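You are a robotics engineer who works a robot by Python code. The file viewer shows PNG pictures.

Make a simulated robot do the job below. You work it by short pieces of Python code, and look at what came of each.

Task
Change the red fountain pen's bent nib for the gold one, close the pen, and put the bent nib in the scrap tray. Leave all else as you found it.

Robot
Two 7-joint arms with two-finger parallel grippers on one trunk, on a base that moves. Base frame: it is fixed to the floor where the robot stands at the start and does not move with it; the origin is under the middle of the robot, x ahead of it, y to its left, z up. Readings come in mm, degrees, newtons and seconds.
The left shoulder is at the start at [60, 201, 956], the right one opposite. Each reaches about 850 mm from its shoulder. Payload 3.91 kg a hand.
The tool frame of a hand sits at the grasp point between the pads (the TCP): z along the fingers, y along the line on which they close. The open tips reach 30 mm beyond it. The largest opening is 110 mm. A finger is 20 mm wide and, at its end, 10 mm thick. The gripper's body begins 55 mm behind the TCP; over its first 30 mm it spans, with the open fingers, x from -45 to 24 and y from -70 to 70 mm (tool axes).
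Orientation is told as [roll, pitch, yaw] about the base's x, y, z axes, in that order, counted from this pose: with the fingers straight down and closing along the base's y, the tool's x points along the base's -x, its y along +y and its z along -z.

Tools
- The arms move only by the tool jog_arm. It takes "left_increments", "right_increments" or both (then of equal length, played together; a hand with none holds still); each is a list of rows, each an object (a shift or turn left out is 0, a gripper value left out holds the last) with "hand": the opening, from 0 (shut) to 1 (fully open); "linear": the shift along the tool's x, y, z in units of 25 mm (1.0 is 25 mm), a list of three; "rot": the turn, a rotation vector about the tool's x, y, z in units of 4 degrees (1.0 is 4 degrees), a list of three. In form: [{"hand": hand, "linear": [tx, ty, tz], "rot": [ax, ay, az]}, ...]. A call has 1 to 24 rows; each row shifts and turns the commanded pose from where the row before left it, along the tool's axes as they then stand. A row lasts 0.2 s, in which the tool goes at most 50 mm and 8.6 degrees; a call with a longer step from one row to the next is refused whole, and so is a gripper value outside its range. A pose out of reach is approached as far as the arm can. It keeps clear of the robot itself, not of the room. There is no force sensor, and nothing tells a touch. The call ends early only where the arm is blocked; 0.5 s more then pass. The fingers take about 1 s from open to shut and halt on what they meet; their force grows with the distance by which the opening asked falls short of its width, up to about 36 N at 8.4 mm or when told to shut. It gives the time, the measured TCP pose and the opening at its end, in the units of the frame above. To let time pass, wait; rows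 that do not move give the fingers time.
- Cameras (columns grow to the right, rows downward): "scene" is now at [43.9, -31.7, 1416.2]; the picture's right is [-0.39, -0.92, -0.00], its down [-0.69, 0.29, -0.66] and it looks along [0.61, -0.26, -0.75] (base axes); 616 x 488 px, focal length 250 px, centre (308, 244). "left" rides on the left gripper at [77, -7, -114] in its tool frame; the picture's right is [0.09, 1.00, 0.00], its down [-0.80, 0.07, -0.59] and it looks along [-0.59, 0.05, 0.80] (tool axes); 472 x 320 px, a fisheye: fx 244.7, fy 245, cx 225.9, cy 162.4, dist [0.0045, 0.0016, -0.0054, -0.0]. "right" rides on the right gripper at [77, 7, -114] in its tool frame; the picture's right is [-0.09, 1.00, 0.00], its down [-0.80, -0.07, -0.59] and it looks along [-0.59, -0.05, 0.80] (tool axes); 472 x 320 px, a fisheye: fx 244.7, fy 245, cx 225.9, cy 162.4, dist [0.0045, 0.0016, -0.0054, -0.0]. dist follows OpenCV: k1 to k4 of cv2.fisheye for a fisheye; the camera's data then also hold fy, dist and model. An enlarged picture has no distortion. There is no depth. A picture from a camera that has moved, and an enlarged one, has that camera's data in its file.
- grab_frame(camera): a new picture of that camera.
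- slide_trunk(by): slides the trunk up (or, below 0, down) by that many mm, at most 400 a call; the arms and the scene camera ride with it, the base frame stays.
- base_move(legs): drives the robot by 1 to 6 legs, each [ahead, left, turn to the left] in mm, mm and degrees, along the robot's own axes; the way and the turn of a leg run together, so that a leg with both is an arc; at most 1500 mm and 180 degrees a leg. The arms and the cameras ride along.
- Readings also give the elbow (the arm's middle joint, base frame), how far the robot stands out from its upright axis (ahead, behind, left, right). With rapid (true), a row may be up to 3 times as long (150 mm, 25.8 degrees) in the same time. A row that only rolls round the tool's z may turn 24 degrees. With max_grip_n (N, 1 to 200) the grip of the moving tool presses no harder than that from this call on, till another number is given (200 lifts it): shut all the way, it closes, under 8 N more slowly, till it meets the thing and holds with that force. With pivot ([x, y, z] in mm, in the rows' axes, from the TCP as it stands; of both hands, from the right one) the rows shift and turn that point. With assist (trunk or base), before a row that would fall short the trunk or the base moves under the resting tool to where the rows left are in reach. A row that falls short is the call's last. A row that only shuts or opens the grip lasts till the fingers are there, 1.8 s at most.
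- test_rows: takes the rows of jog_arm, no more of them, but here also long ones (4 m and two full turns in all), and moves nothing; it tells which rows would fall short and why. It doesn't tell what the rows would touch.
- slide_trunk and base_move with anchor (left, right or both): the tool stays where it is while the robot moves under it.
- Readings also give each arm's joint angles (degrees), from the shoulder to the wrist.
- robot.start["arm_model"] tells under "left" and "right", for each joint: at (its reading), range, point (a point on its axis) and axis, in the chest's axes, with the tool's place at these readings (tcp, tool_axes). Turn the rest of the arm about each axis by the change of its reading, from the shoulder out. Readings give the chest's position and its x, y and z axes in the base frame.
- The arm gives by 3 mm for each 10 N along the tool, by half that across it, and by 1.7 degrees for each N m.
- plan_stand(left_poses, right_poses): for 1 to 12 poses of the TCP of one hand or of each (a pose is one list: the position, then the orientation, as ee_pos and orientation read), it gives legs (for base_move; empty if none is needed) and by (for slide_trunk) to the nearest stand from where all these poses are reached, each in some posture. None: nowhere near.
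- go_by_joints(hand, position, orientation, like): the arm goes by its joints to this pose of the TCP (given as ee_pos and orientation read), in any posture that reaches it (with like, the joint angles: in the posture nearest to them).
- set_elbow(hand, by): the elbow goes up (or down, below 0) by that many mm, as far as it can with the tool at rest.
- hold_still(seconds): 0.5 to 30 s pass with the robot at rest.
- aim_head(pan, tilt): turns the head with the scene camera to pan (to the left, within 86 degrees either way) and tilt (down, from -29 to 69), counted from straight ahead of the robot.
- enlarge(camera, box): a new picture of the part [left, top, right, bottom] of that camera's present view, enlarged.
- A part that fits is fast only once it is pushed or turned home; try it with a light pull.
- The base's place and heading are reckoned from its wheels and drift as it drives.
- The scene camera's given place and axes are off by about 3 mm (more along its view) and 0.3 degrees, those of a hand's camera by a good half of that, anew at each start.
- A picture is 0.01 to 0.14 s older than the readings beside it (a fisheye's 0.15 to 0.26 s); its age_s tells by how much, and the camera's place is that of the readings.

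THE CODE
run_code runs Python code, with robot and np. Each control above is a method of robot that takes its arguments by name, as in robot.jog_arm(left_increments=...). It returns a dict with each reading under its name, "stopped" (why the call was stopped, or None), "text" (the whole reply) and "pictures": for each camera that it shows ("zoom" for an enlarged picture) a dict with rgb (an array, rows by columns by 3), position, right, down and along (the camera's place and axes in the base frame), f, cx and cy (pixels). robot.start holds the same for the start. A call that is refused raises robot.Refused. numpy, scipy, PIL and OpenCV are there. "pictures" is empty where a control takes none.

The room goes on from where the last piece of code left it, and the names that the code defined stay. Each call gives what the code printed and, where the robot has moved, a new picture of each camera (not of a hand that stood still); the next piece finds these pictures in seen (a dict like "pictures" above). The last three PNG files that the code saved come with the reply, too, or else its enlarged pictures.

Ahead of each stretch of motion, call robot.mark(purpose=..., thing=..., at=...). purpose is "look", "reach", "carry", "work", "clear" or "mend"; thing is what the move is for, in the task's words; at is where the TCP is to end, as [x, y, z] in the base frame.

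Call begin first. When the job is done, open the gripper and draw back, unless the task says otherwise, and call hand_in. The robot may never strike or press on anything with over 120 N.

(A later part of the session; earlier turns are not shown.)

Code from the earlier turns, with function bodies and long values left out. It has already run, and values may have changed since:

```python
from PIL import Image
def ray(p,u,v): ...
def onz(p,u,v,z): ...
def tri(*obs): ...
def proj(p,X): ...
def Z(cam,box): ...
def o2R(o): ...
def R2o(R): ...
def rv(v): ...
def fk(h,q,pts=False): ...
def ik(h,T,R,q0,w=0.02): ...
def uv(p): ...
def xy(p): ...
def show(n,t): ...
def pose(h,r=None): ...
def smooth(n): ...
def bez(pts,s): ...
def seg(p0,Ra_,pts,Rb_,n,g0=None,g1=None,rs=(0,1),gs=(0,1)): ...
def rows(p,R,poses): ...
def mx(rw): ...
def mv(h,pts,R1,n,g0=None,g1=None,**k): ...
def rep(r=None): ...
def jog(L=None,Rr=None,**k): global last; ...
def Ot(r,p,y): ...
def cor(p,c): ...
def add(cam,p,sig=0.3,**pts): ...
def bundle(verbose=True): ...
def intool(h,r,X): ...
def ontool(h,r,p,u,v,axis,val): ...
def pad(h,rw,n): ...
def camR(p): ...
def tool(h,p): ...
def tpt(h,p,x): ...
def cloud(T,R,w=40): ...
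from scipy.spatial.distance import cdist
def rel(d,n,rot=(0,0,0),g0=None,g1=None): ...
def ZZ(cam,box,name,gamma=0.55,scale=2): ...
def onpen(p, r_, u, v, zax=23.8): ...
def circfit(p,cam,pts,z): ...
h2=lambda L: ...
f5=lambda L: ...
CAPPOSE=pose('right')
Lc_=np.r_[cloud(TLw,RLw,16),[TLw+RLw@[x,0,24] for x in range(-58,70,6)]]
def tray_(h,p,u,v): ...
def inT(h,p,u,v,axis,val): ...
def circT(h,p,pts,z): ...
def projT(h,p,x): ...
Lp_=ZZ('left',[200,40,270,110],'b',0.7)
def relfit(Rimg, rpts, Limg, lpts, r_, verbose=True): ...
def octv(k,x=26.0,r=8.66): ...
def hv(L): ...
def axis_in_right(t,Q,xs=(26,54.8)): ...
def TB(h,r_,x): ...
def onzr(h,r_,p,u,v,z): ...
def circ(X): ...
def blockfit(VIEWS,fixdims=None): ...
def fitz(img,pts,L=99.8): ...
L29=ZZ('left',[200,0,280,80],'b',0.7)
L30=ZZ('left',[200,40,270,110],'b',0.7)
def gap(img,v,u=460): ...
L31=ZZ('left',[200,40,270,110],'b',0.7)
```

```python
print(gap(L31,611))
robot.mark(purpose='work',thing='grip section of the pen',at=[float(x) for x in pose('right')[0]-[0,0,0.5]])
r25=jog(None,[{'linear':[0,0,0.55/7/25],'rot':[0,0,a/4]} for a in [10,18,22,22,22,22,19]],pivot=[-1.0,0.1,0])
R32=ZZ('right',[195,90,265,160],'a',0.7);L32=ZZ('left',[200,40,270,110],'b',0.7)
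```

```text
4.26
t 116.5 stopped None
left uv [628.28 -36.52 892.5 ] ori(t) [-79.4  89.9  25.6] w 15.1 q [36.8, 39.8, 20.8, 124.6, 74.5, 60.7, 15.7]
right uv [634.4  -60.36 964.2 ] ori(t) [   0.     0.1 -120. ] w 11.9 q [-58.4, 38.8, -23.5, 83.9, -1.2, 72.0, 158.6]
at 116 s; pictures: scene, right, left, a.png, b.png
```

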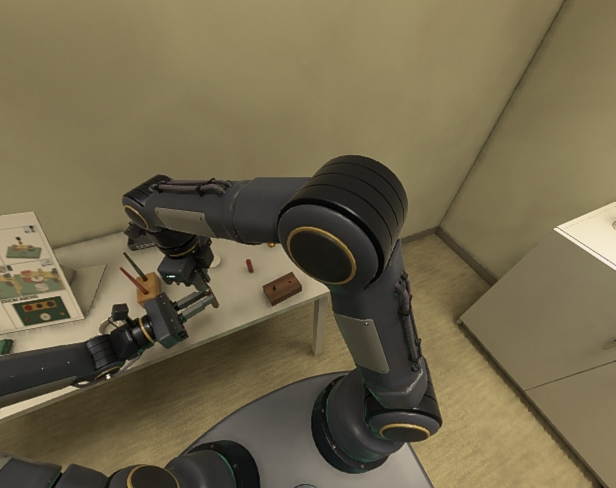

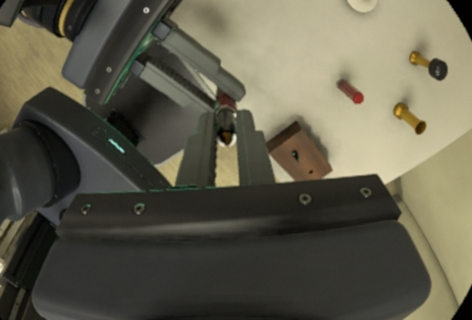

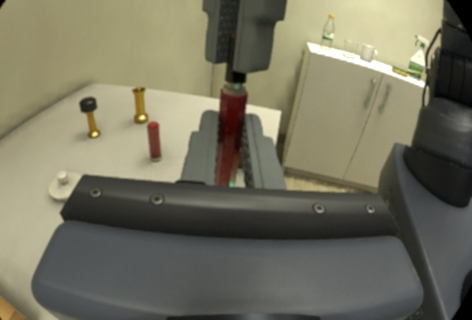

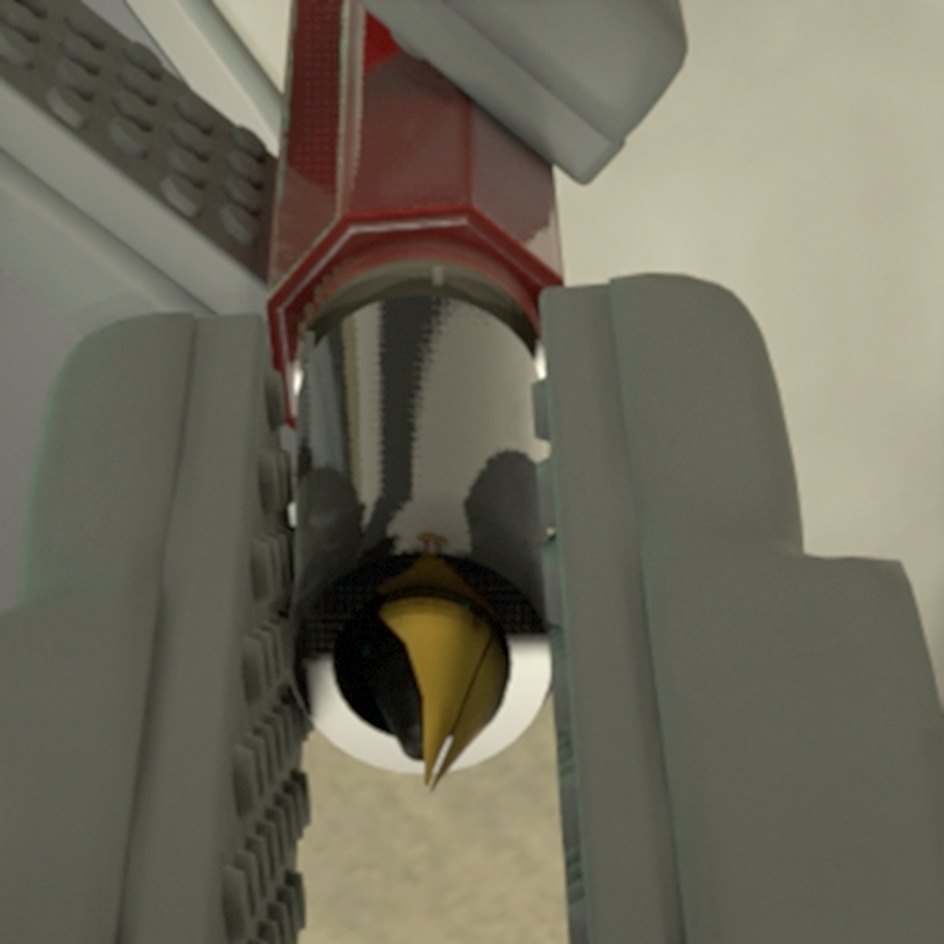

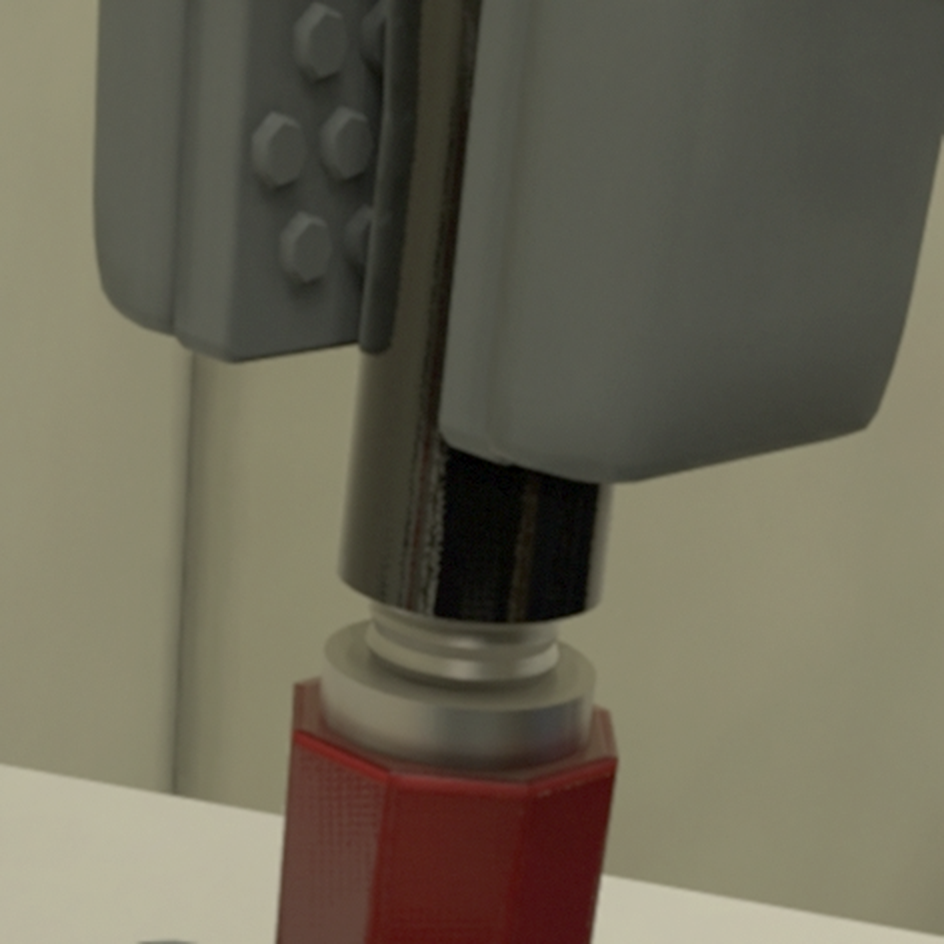

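```python
def back(total,dz,first=None):
    n=int(np.ceil((total-10)/23));a=[10]+[(total-10)/n]*n
    out=[{'hand':24/110}]
    if first is not None: out+=[{'linear':[first[0]/25,first[1]/25,0],'rot':[0,0,-8/4]}];a[0]-=8;a=a[1:]+[a[0]] if False else [(total-8)/n]*n
    return out+[{'linear':[0,0,dz/len(a)/25],'rot':[0,0,-x/4]} for x in a]
def fwd(total,dz):
    n=int(np.ceil((total-20)/23));a=[10]+[(total-20)/n]*n+[10]
    return [{'linear':[0,0,dz*x/total/25],'rot':[0,0,x/4]} for x in a]
r26=jog(None,back(345,-1.5,(-1.0,0.1))+[{}])
R33=ZZ('right',[195,90,265,160],'a',0.7);L33=ZZ('left',[200,40,270,110],'b',0.7)
```

```text
t 120.7 stopped None
left uv [626.77 -37.92 892.7 ] ori(t) [-131.2   89.9  -26.1] w 15.1 q [36.8, 39.6, 20.9, 124.7, 74.5, 60.8, 15.8]
right uv [633.95 -59.99 964.4 ] ori(t) [   0.     0.4 -134.8] w 24.2 q [-11.9, 46.9, 51.6, 84.5, -45.5, 85.8, -154.0]
at 121 s; pictures: scene, right, left, a.png, b.png
```

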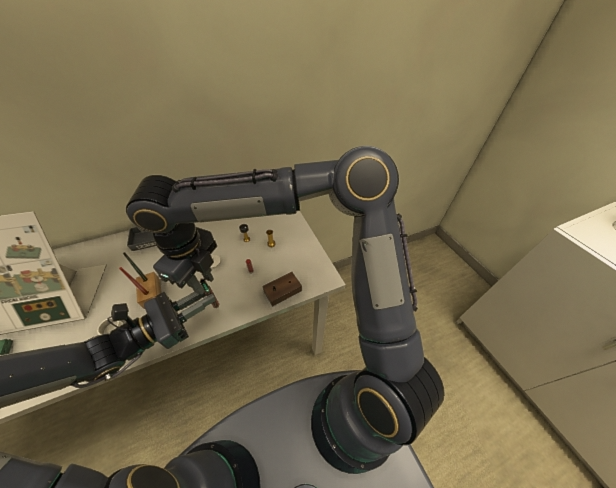

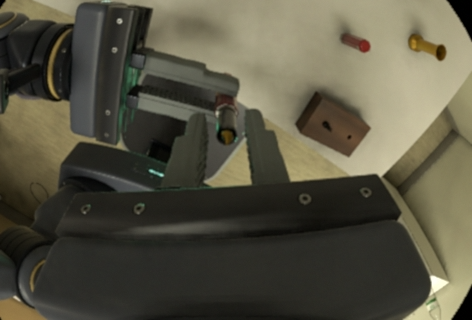

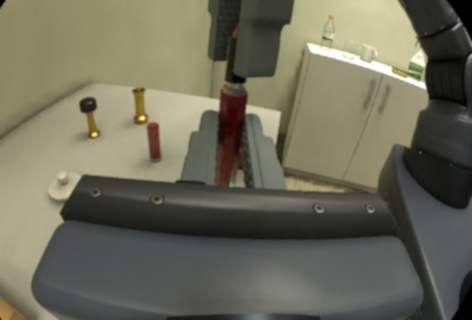

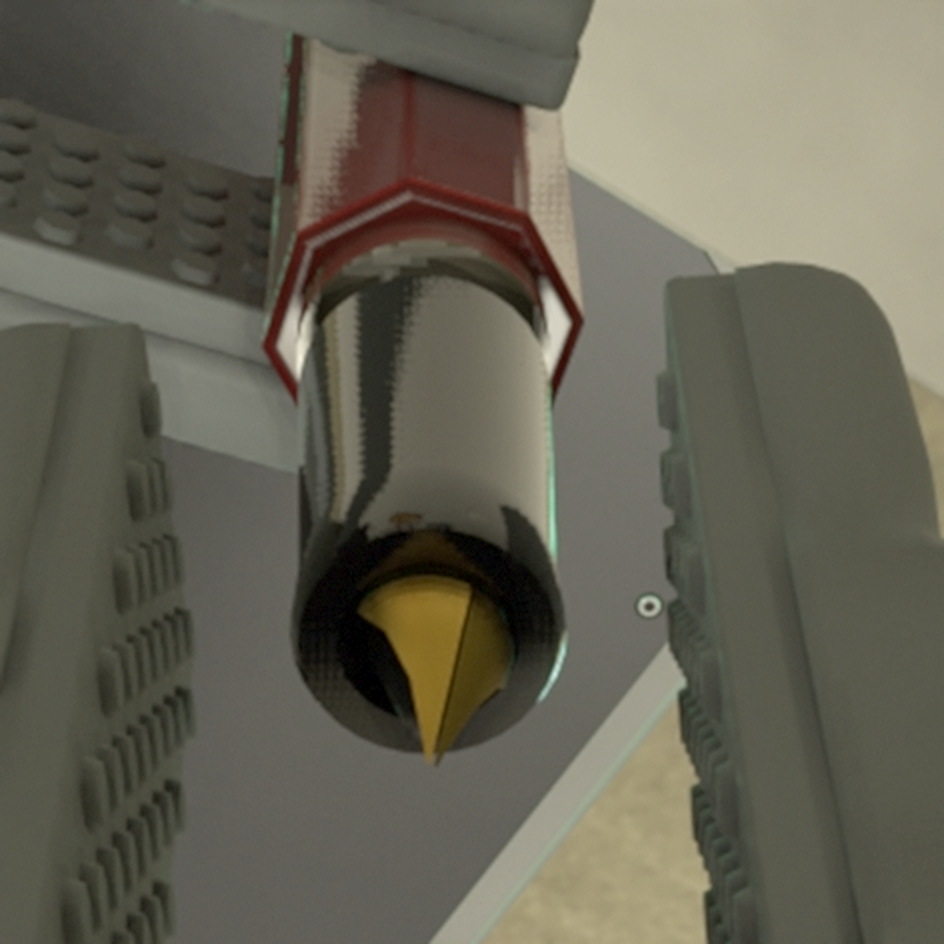

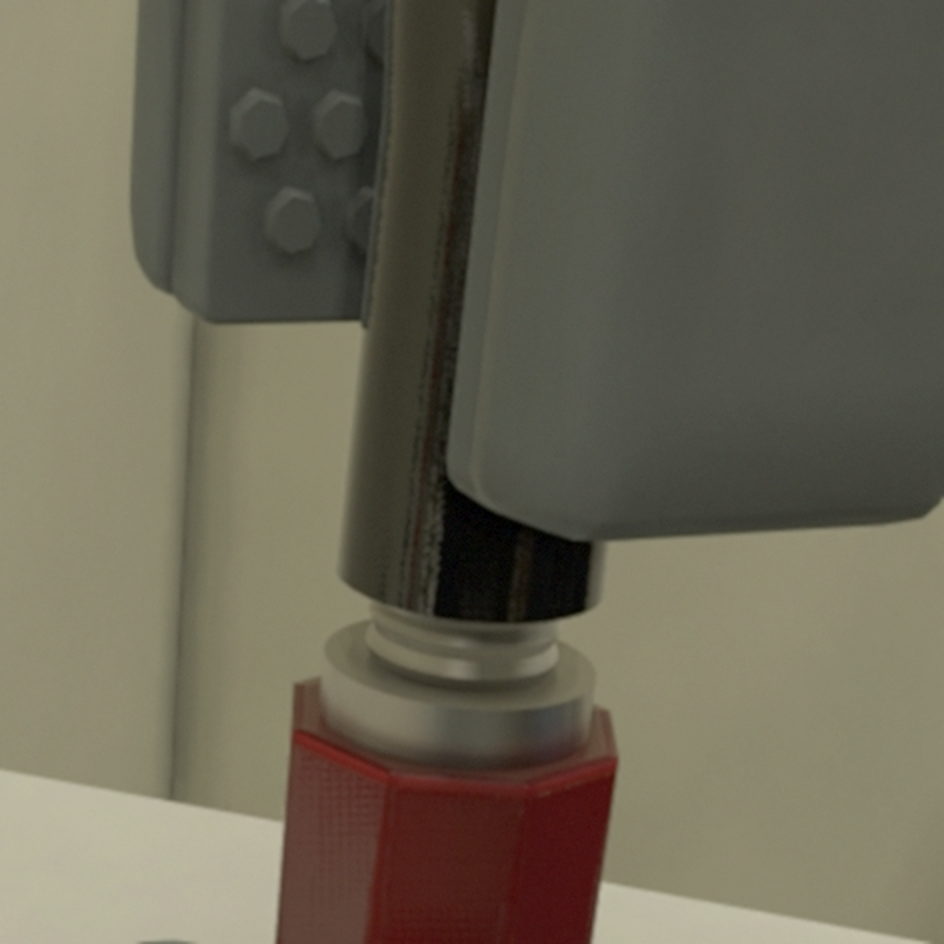

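```python
robot.mark(purpose='work',thing='grip section of the pen',at=[float(x) for x in pose('right')[0]-[0,0,1.4]])
r27=jog(None,[{'hand':0}]+fwd(335,1.4))
L34=ZZ('left',[200,40,270,110],'b',0.7)
```

```text
t 125.4 stopped None
left uv [626.61 -38.08 892.9 ] ori(t) [-134.7   89.8  -29.7] w 15.1 q [36.8, 39.6, 21.0, 124.7, 74.5, 60.8, 15.8]
right uv [633.52 -60.26 962.8 ] ori(t) [   0.2    0.1 -110. ] w 11.8 q [-57.2, 38.3, -21.6, 84.4, -2.5, 71.8, 149.5]
at 125 s; pictures: scene, right, left, b.png
```

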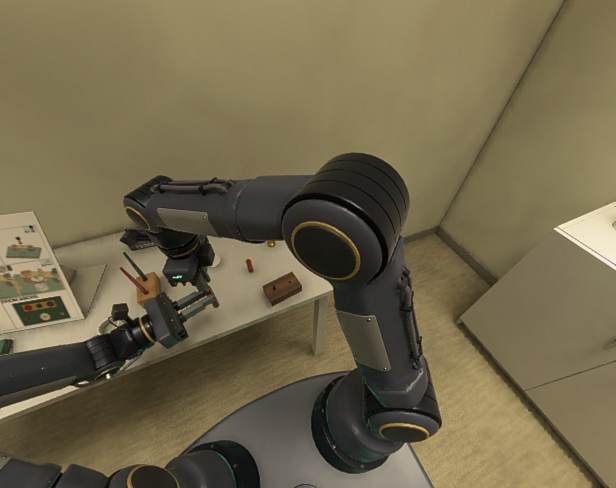

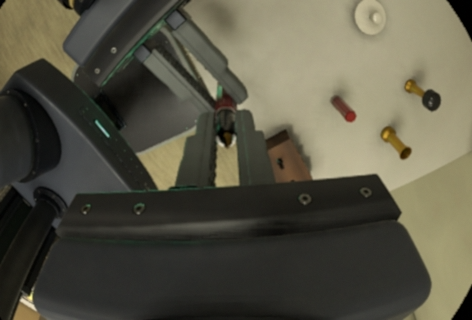

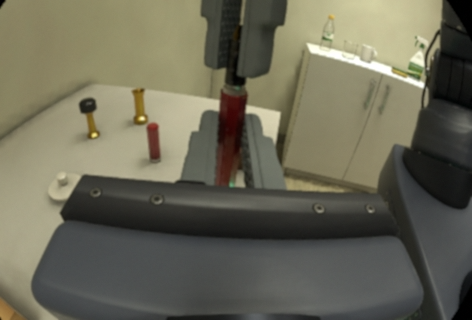

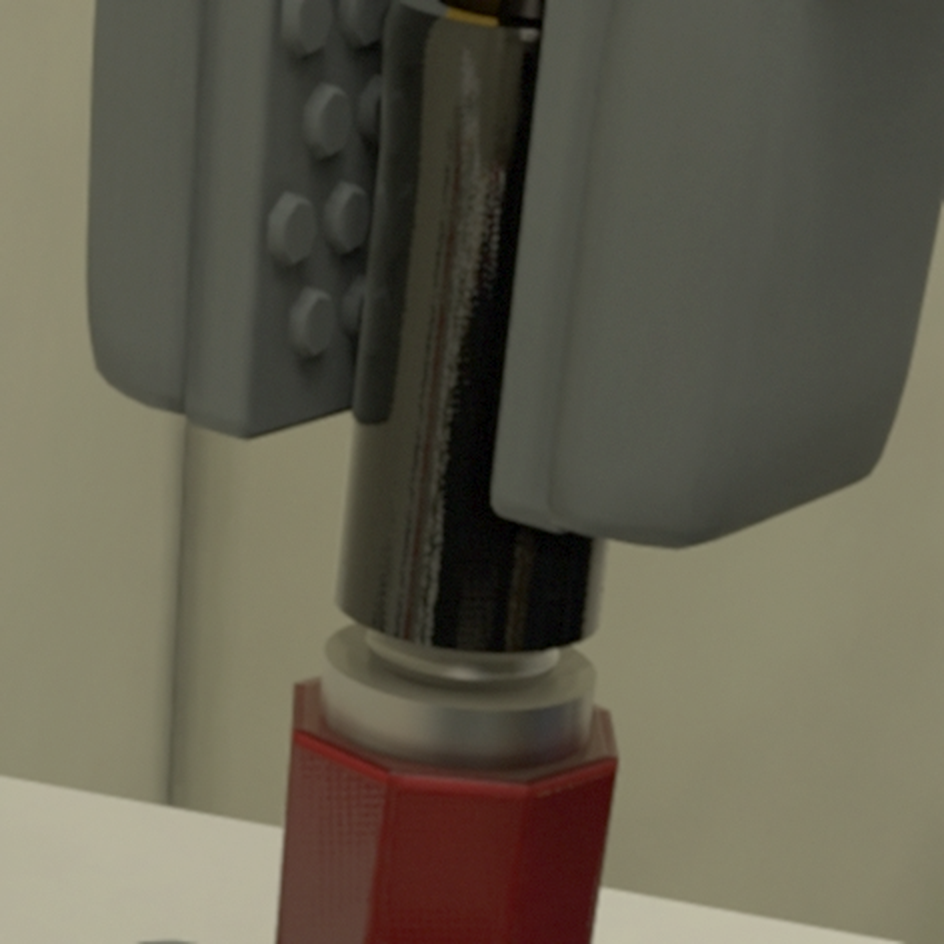

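```python
print(gap(L34,650))
robot.mark(purpose='work',thing='grip section of the pen',at=[float(x) for x in pose('right')[0]-[0,0,1.4]])
jog(None,back(335,0)+[{}])
r28=jog(None,[{'hand':0}]+fwd(335,1.4))
L35=ZZ('left',[200,40,270,110],'b',0.7)
```

```text
2.48
t 129.7 stopped None
left uv [626.77 -37.92 892.7 ] ori(t) [-104.8   90.     0. ] w 15.1 q [36.8, 39.7, 20.9, 124.7, 74.5, 60.8, 15.8]
right uv [632.37 -61.21 962.4 ] ori(t) [  -0.2    0.1 -134.9] w 23.6 q [-11.9, 46.8, 51.4, 84.5, -45.2, 85.8, -154.1]
t 133.9 stopped None
left uv [626.61 -38.08 893.  ] ori(t) [-125.4   89.8  -20.7] w 15.1 q [36.8, 39.7, 20.9, 124.6, 74.5, 60.8, 15.7]
right uv [634.35 -61.98 962.2 ] ori(t) [   0.2    0.2 -109.8] w 12.0 q [-56.1, 38.1, -20.0, 84.8, -3.6, 71.3, 150.2]
at 134 s; pictures: scene, left, b.png
```

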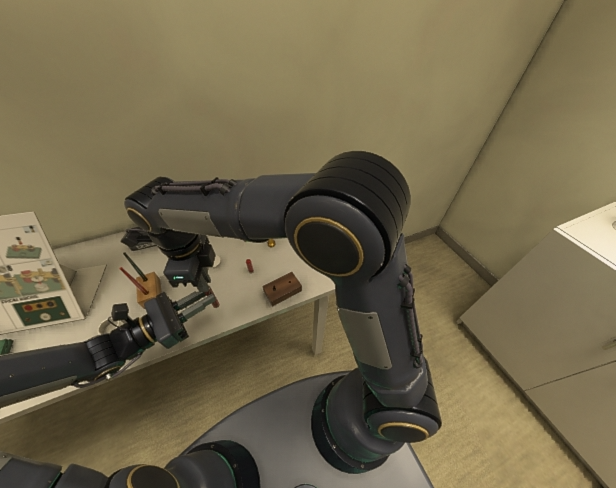

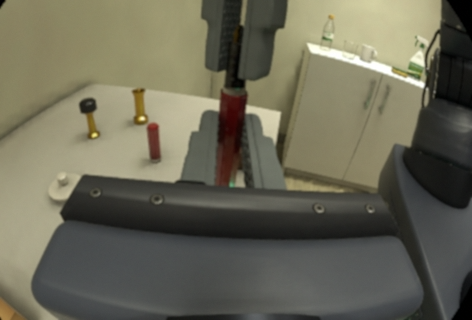

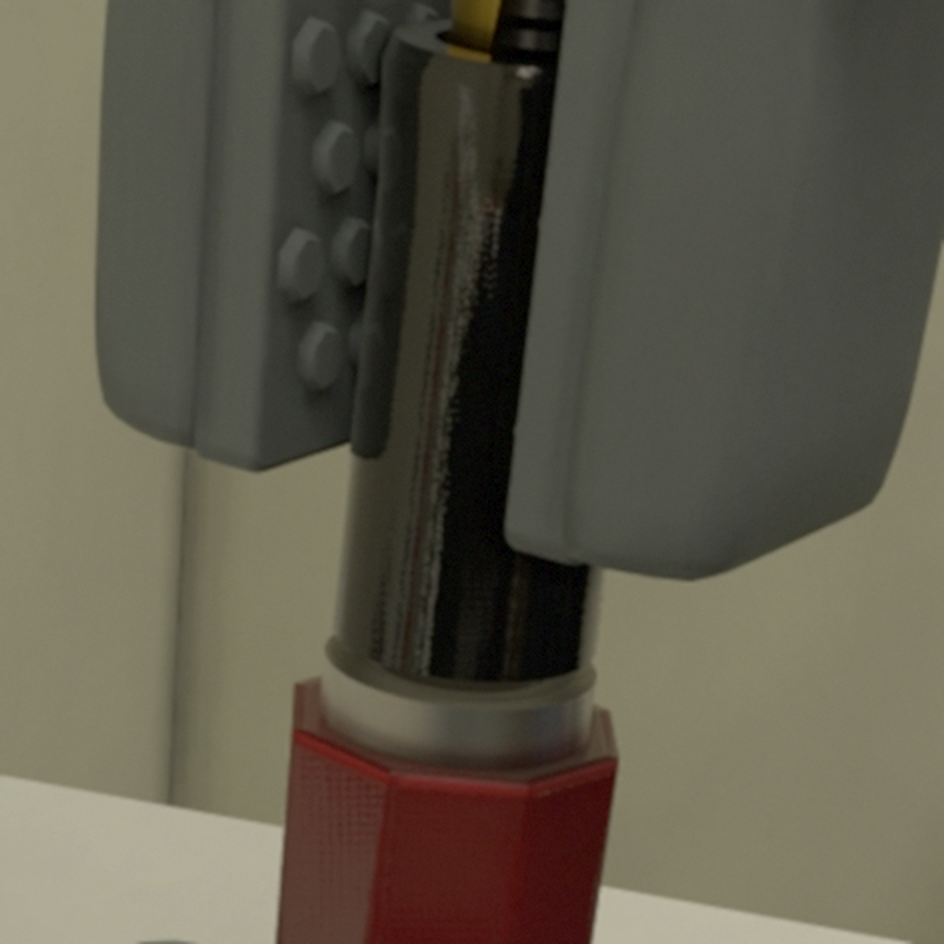

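```python
print(gap(L35,680))
robot.mark(purpose='work',thing='grip section of the pen',at=[float(x) for x in pose('right')[0]-[0,0,1.1]])
jog(None,back(335,0)+[{}])
r29=jog(None,[{'hand':0}]+fwd(240,1.0))
L36=ZZ('left',[200,40,270,110],'b',0.7);L37=ZZ('left',[216,72,252,108],'a',0.7)
```

```text
1.08
t 138.3 stopped None
left uv [626.64 -37.86 892.7 ] ori(t) [-129.8   89.9  -25. ] w 15.1 q [36.8, 39.8, 20.9, 124.7, 74.5, 60.7, 15.7]
right uv [634.52 -62.13 962.5 ] ori(t) [   0.1    0.2 -134.7] w 24.1 q [-12.0, 46.8, 51.0, 84.8, -45.2, 85.4, -154.2]
t 141.8 stopped None
left uv [626.42 -37.83 892.9 ] ori(t) [-131.1   89.6  -26.4] w 15.1 q [36.9, 39.6, 21.0, 124.7, 74.4, 60.9, 15.7]
right uv [633.64 -61.17 959.4 ] ori(t) [  0.2  -0.4 -14.9] w 11.8 q [-42.3, 36.7, 1.1, 84.8, -16.1, 72.8, 64.8]
at 142 s; pictures: scene, right, left, b.png, a.png
```

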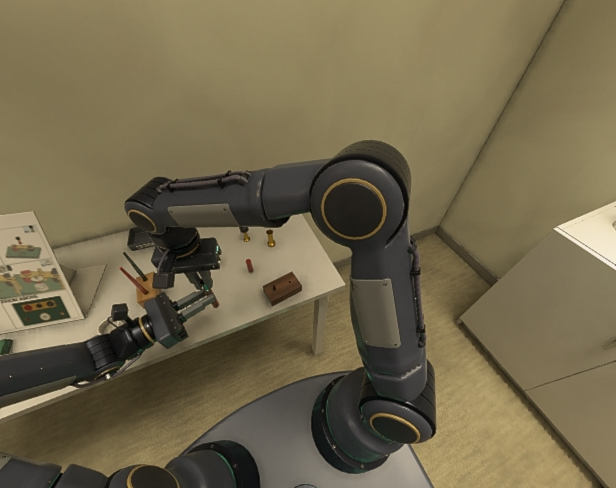

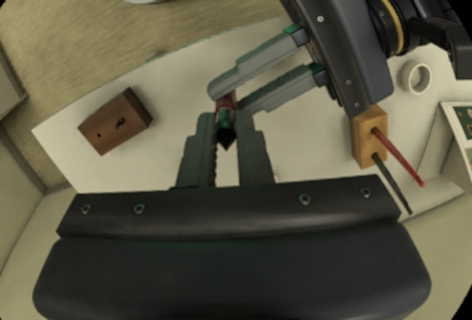

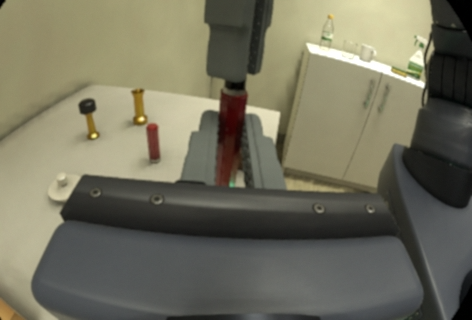

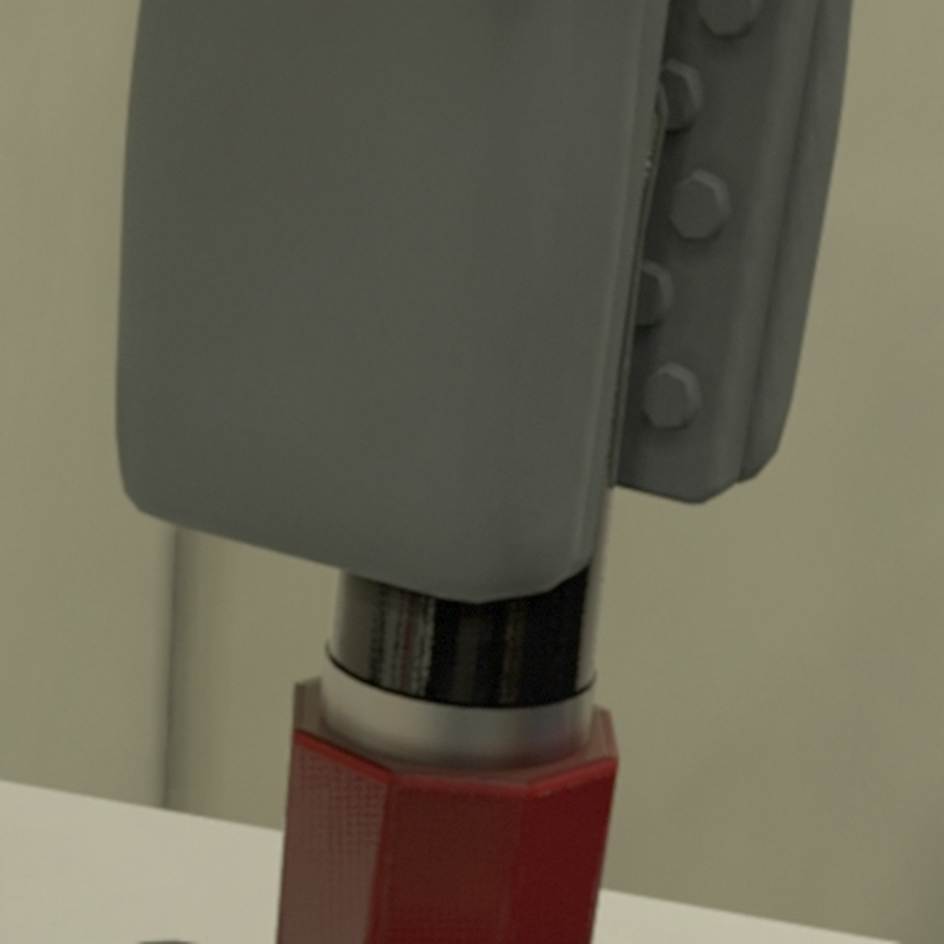

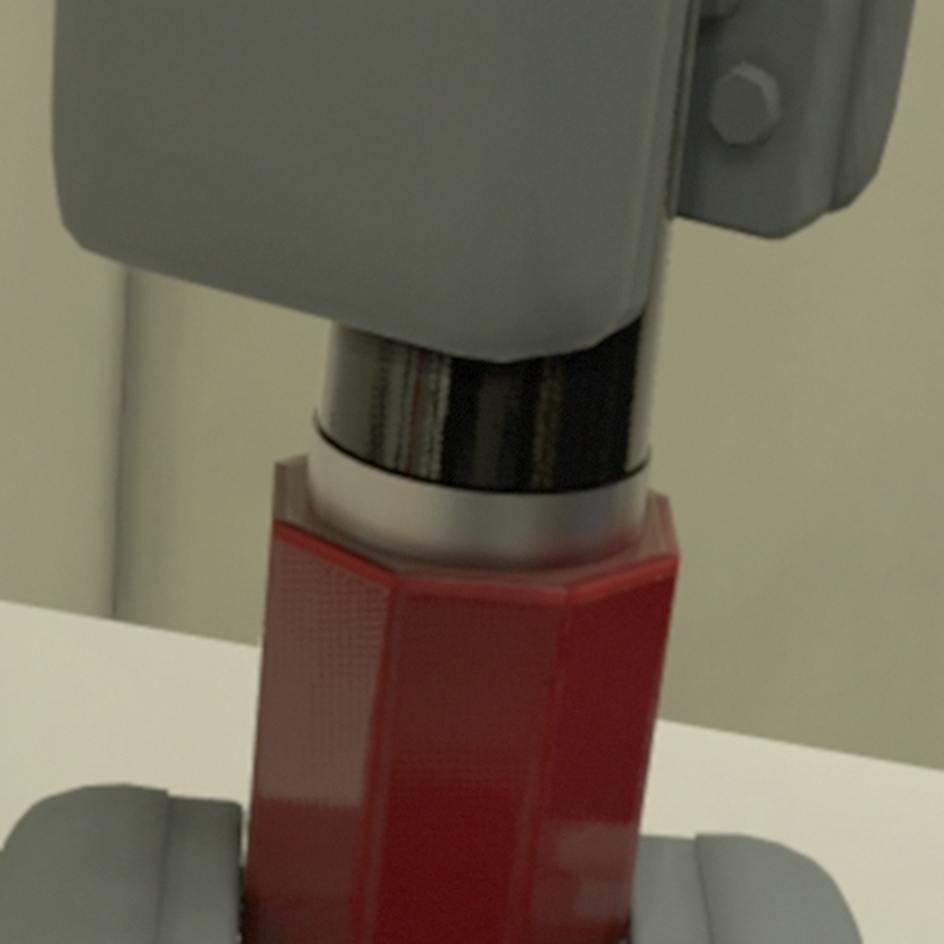

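```python
r30=jog(None,[{'linear':[0,0,0.05/25],'rot':[0,0,a/4]} for a in (8,12,12,8,5)]+[{}])
L38=Z('left',[200,40,270,110]);R38=ZZ('right',[195,90,265,160],'a',0.7)
def crop(p,b,s=6): 
    im=(255*(p['rgb'][b[1]:b[3],b[0]:b[2]]/255.)**0.6).astype(np.uint8);return np.array(Image.fromarray(im).resize((im.shape[1]*s,im.shape[0]*s),Image.BICUBIC))
b_=(140,310,320,400)
Image.fromarray(np.vstack([crop(x,b_,4) for x in (Lp_,L36,L38)])).save('b.png')
```

```text
t 143.2 stopped None
left uv [626.35 -37.65 892.4 ] ori(t) [-117.2   89.8  -12.6] w 15.1 q [36.7, 39.7, 20.8, 124.4, 73.9, 61.0, 16.2]
right uv [632.71 -60.98 959.9 ] ori(t) [  0.4  -0.1 -59.6] w 12.1 q [-49.2, 37.0, -9.1, 85.0, -10.3, 71.7, 105.2]
at 143 s; pictures: scene, right, left, a.png, b.png
```

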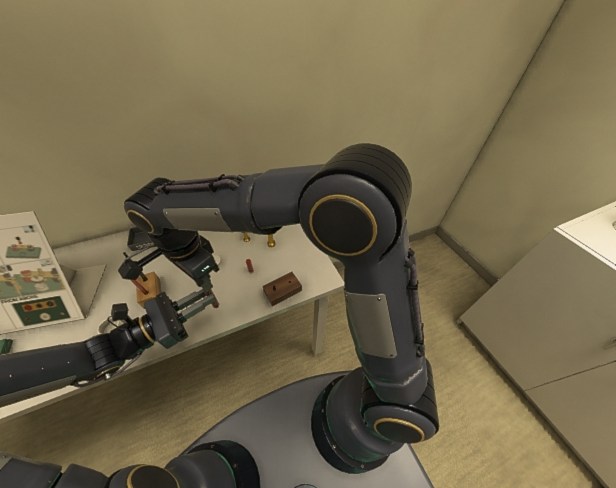

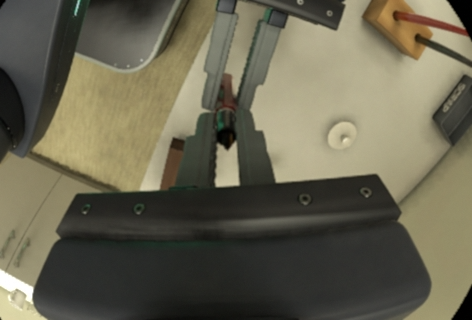

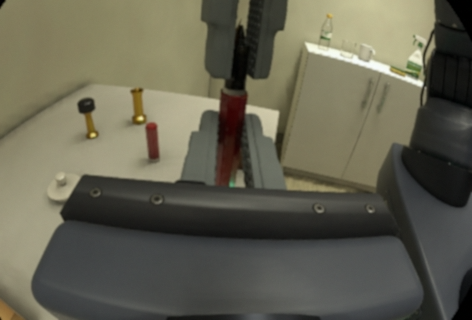

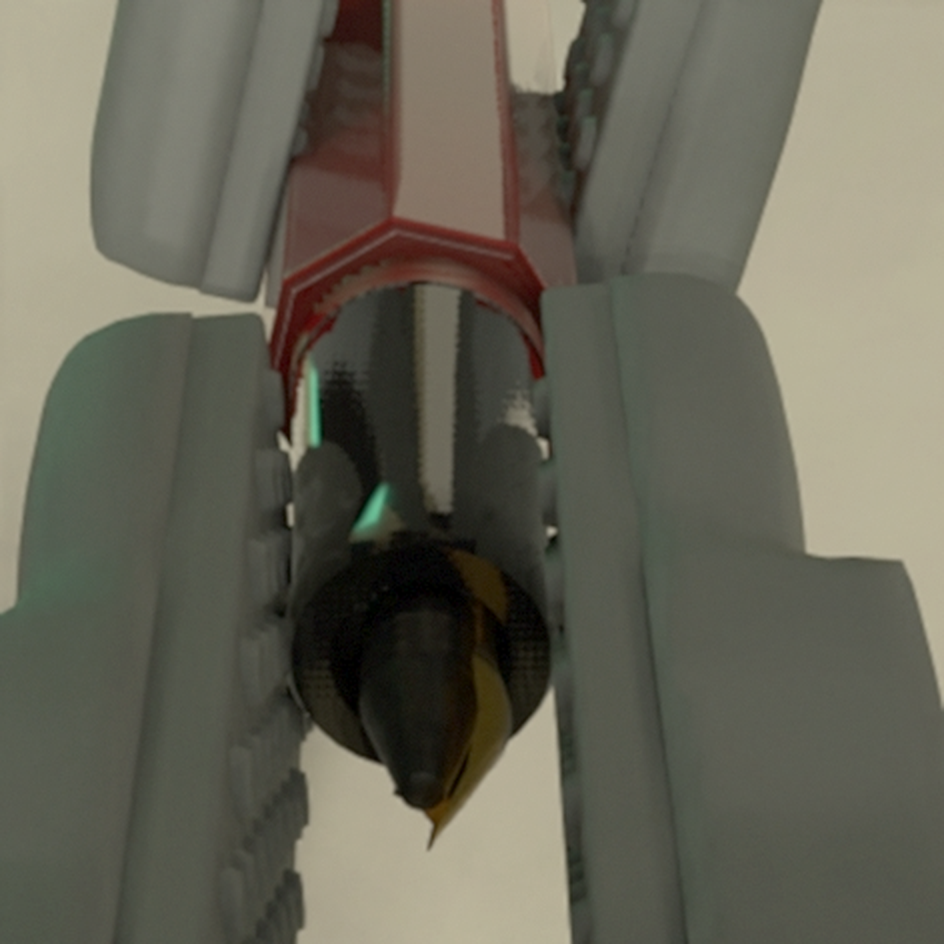

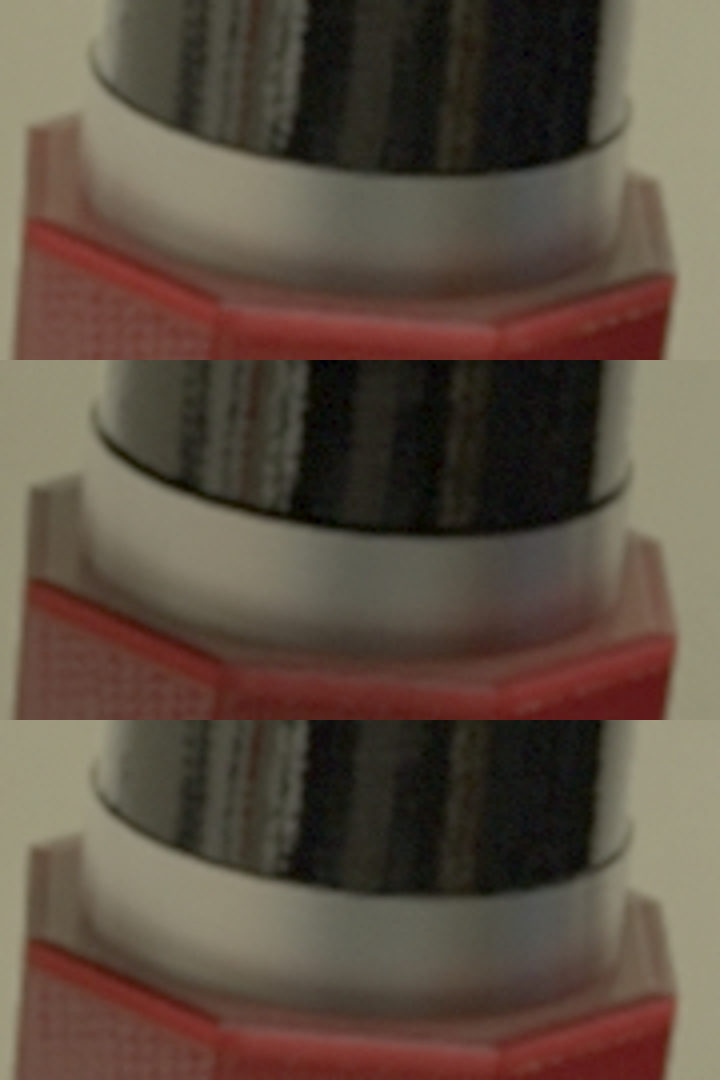

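```python
robot.mark(purpose='clear',thing='grip section of the pen',at=[float(x) for x in pose('right')[0]+[0,0,48]])
r31=jog(None,[{'hand':32/110}]+rel([0,0,-48],4))
L39=ZZ('left',[200,15,280,105],'b',0.7)
```

```text
t 145.7 stopped None
left uv [626.7  -37.73 892.7 ] ori(t) [-135.6   89.9  -30.6] w 15.1 q [36.8, 39.6, 20.9, 124.7, 74.5, 60.8, 15.9]
right uv [ 633.08  -61.69 1006.1 ] ori(t) [  0.3  -0.1 -59.6] w 31.8 q [-50.3, 35.0, -9.0, 79.0, -10.0, 79.9, 104.8]
at 146 s; pictures: scene, right, left, b.png
```

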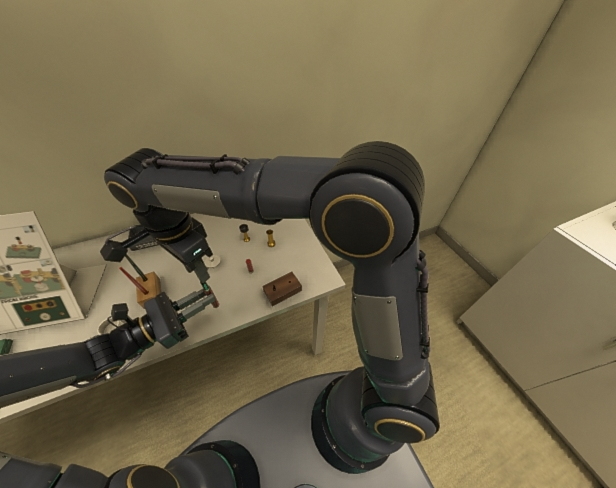

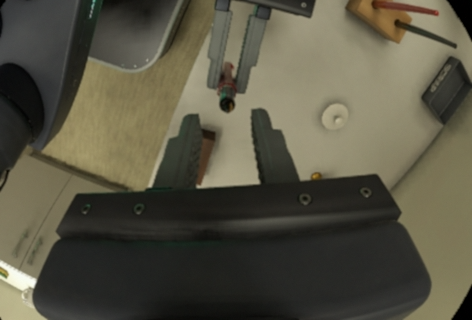

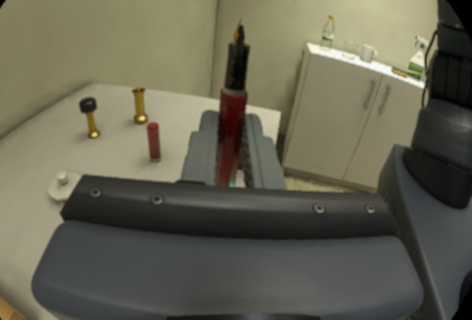

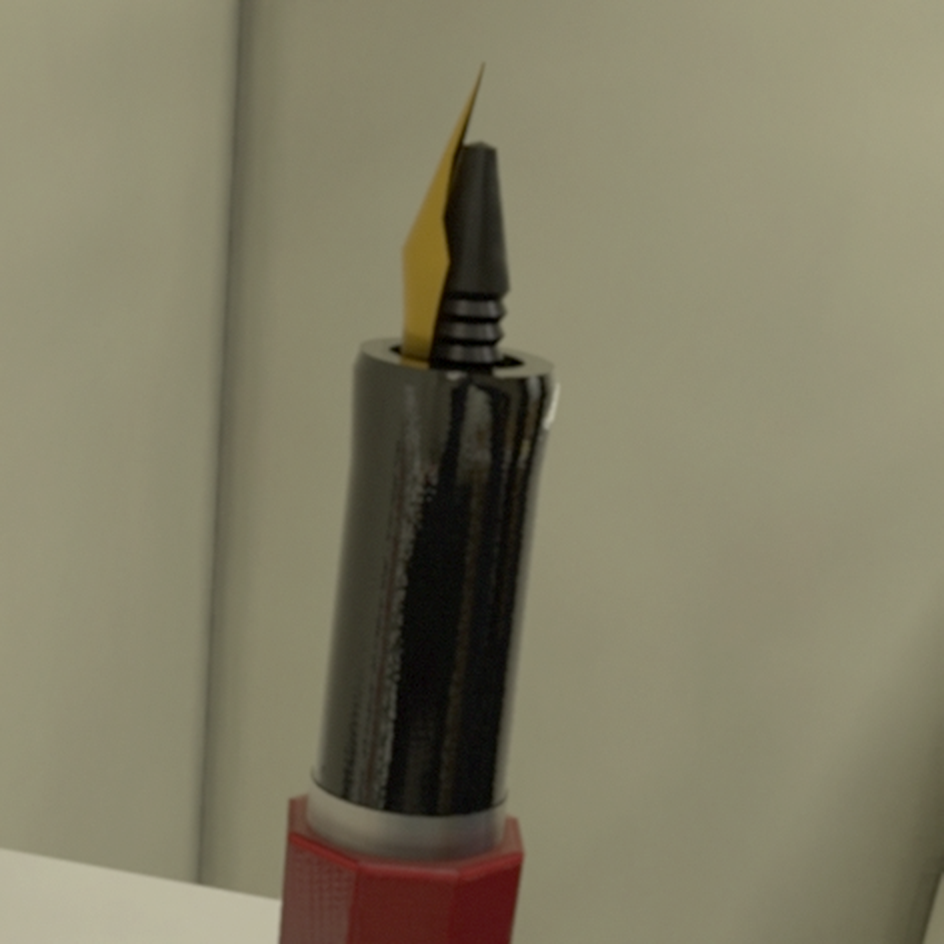

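```python
p,R=pose('right');CP=uv(CAPPOSE[0])[:2]+[-0.5,0.5]
Rp=seg(p,R,[xy([720,-140,1035]),xy([*CP,960]),xy([*CP,858])],Ot(0,0,15),14,rs=(0,0.95))+[(xy([*CP,z]),Ot(0,0,15),None) for z in (843,830,823,822)]
Rr=rows(p,R,Rp);print(mx(Rr))
print([int(cdist(Lc_,cloud(b_[0],b_[1],32)).min()) for b_ in Rp])
robot.mark(purpose='reach',thing='pen cap',at=[float(x) for x in xy([*CP,818])])
r32=jog(None,Rr)
R40=ZZ('right',[190,70,270,165],'a',0.7)
```

```text
(np.float64(21.3), np.float64(7.0))
[32, 43, 60, 79, 94, 107, 118, 111, 102, 98, 97, 92, 83, 79, 76, 77, 78, 77]
t 149.8 stopped None
left uv [626.67 -37.95 892.7 ] ori(t) [-104.9   90.     0. ] w 15.1 q [36.8, 39.5, 20.9, 124.8, 74.5, 60.8, 15.8]
right uv [ 759.88 -170.91  822.  ] ori(t) [ 0.2  0.1 14.5] w 31.8 q [-19.3, 50.3, 0.9, 79.5, -22.7, 59.5, 18.6]
at 150 s; pictures: scene, right, left, a.png
```

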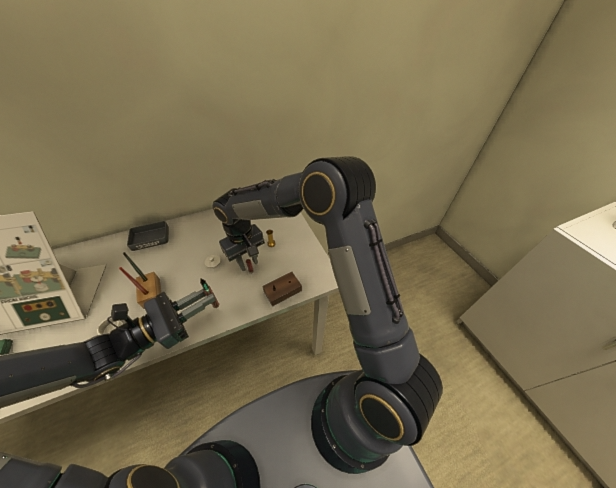

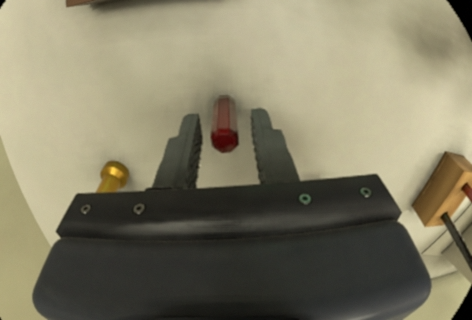

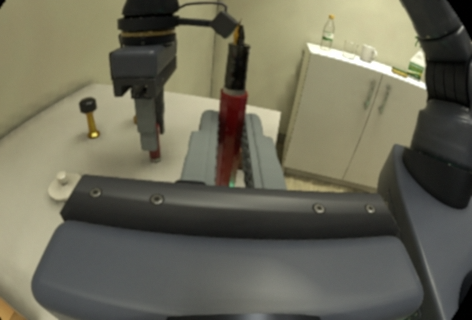

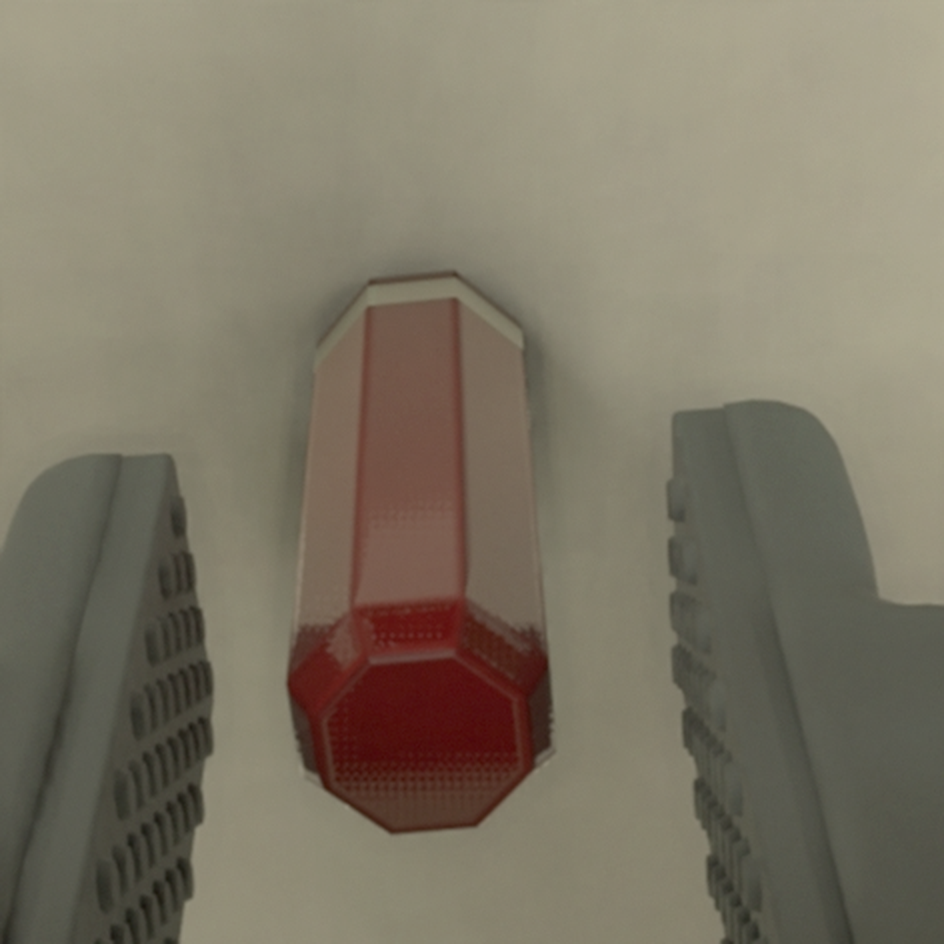

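```python
c=inT('right',R40,423/2,743/2,2,6.0);print(c,inT('right',R40,412/2,276/2,2,62.3))
r33=jog(None,rel([c[0],c[1],4.0],2,g0=32,g1=23)+[{},{'hand':0}])
R41=ZZ('right',[190,70,270,165],'a',0.7)
```

```text
[ 0.29 -0.61  6.  ] [ 7.95 -0.93 62.3 ]
t 150.8 stopped None
left uv [626.67 -37.95 892.7 ] ori(t) [-128.7   89.9  -23.7] w 15.1 q [36.8, 39.5, 20.9, 124.8, 74.5, 60.8, 15.8]
right uv [ 759.94 -170.78  819.  ] ori(t) [ 0.6  0.  14.7] w 15.7 q [-19.0, 50.6, 1.0, 79.7, -22.6, 58.7, 18.4]
at 151 s; pictures: scene, right, a.png
```

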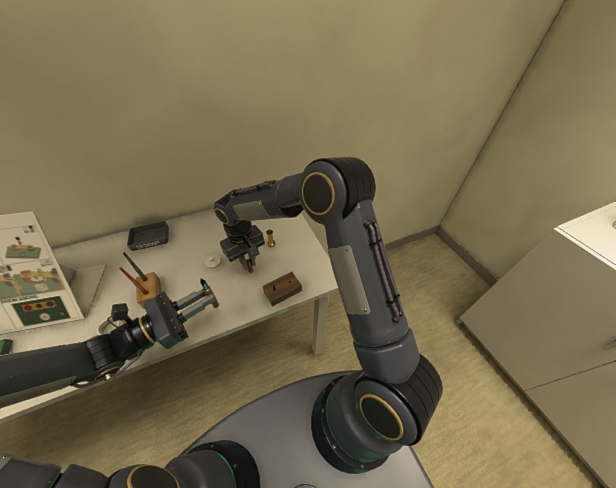

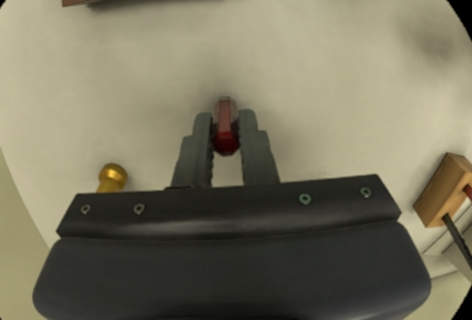

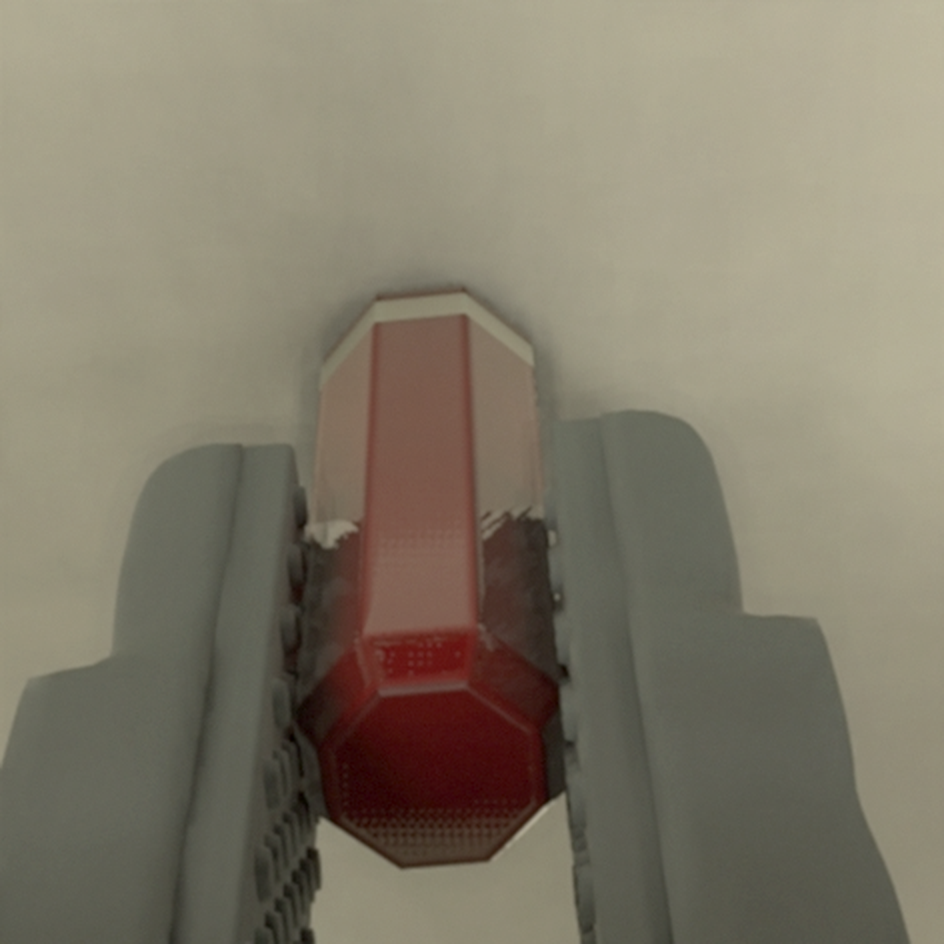

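```python
p,R=pose('right');AX=np.array([633.8,-61.3])
Rp=[(p+[0,0,6],R,None),(p+[0,0,22],R,None)]+seg(p+[0,0,22],R,[xy([755,-168,1030]),xy([655,-85,1090]),xy([*AX,1065]),xy([*AX,1037])],Ot(0,0,15),14)+[(xy([*AX,z]),Ot(0,0,15),None) for z in (1030,1026)]
Rr=rows(p,R,Rp);print(mx(Rr))
print([int(cdist(Lc_,np.r_[cloud(b_[0],b_[1],16),[b_[0]-[0,0,59]]]).min()) for b_ in Rp])
robot.mark(purpose='carry',thing='pen cap',at=[float(x) for x in xy([*AX,1026])])
r34=jog(None,Rr)
R42=ZZ('right',[195,55,265,125],'a',0.7);L42=ZZ('left',[200,0,280,80],'b',0.7)
```

```text
(np.float64(39.4), np.float64(0.1))
[78, 77, 82, 85, 84, 95, 95, 82, 69, 56, 47, 40, 34, 27, 21, 16, 9, 5]
t 154.8 stopped None
left uv [626.73 -37.83 892.6 ] ori(t) [-135.2   89.9  -30.2] w 15.1 q [36.8, 39.8, 20.9, 124.7, 74.5, 60.7, 15.7]
right uv [ 634.5   -59.16 1024.4 ] ori(t) [-0.5 -0.1 15.1] w 15.7 q [-40.2, 35.3, 8.1, 75.7, -18.6, 84.9, 36.5]
at 155 s; pictures: scene, right, left, a.png, b.png
```

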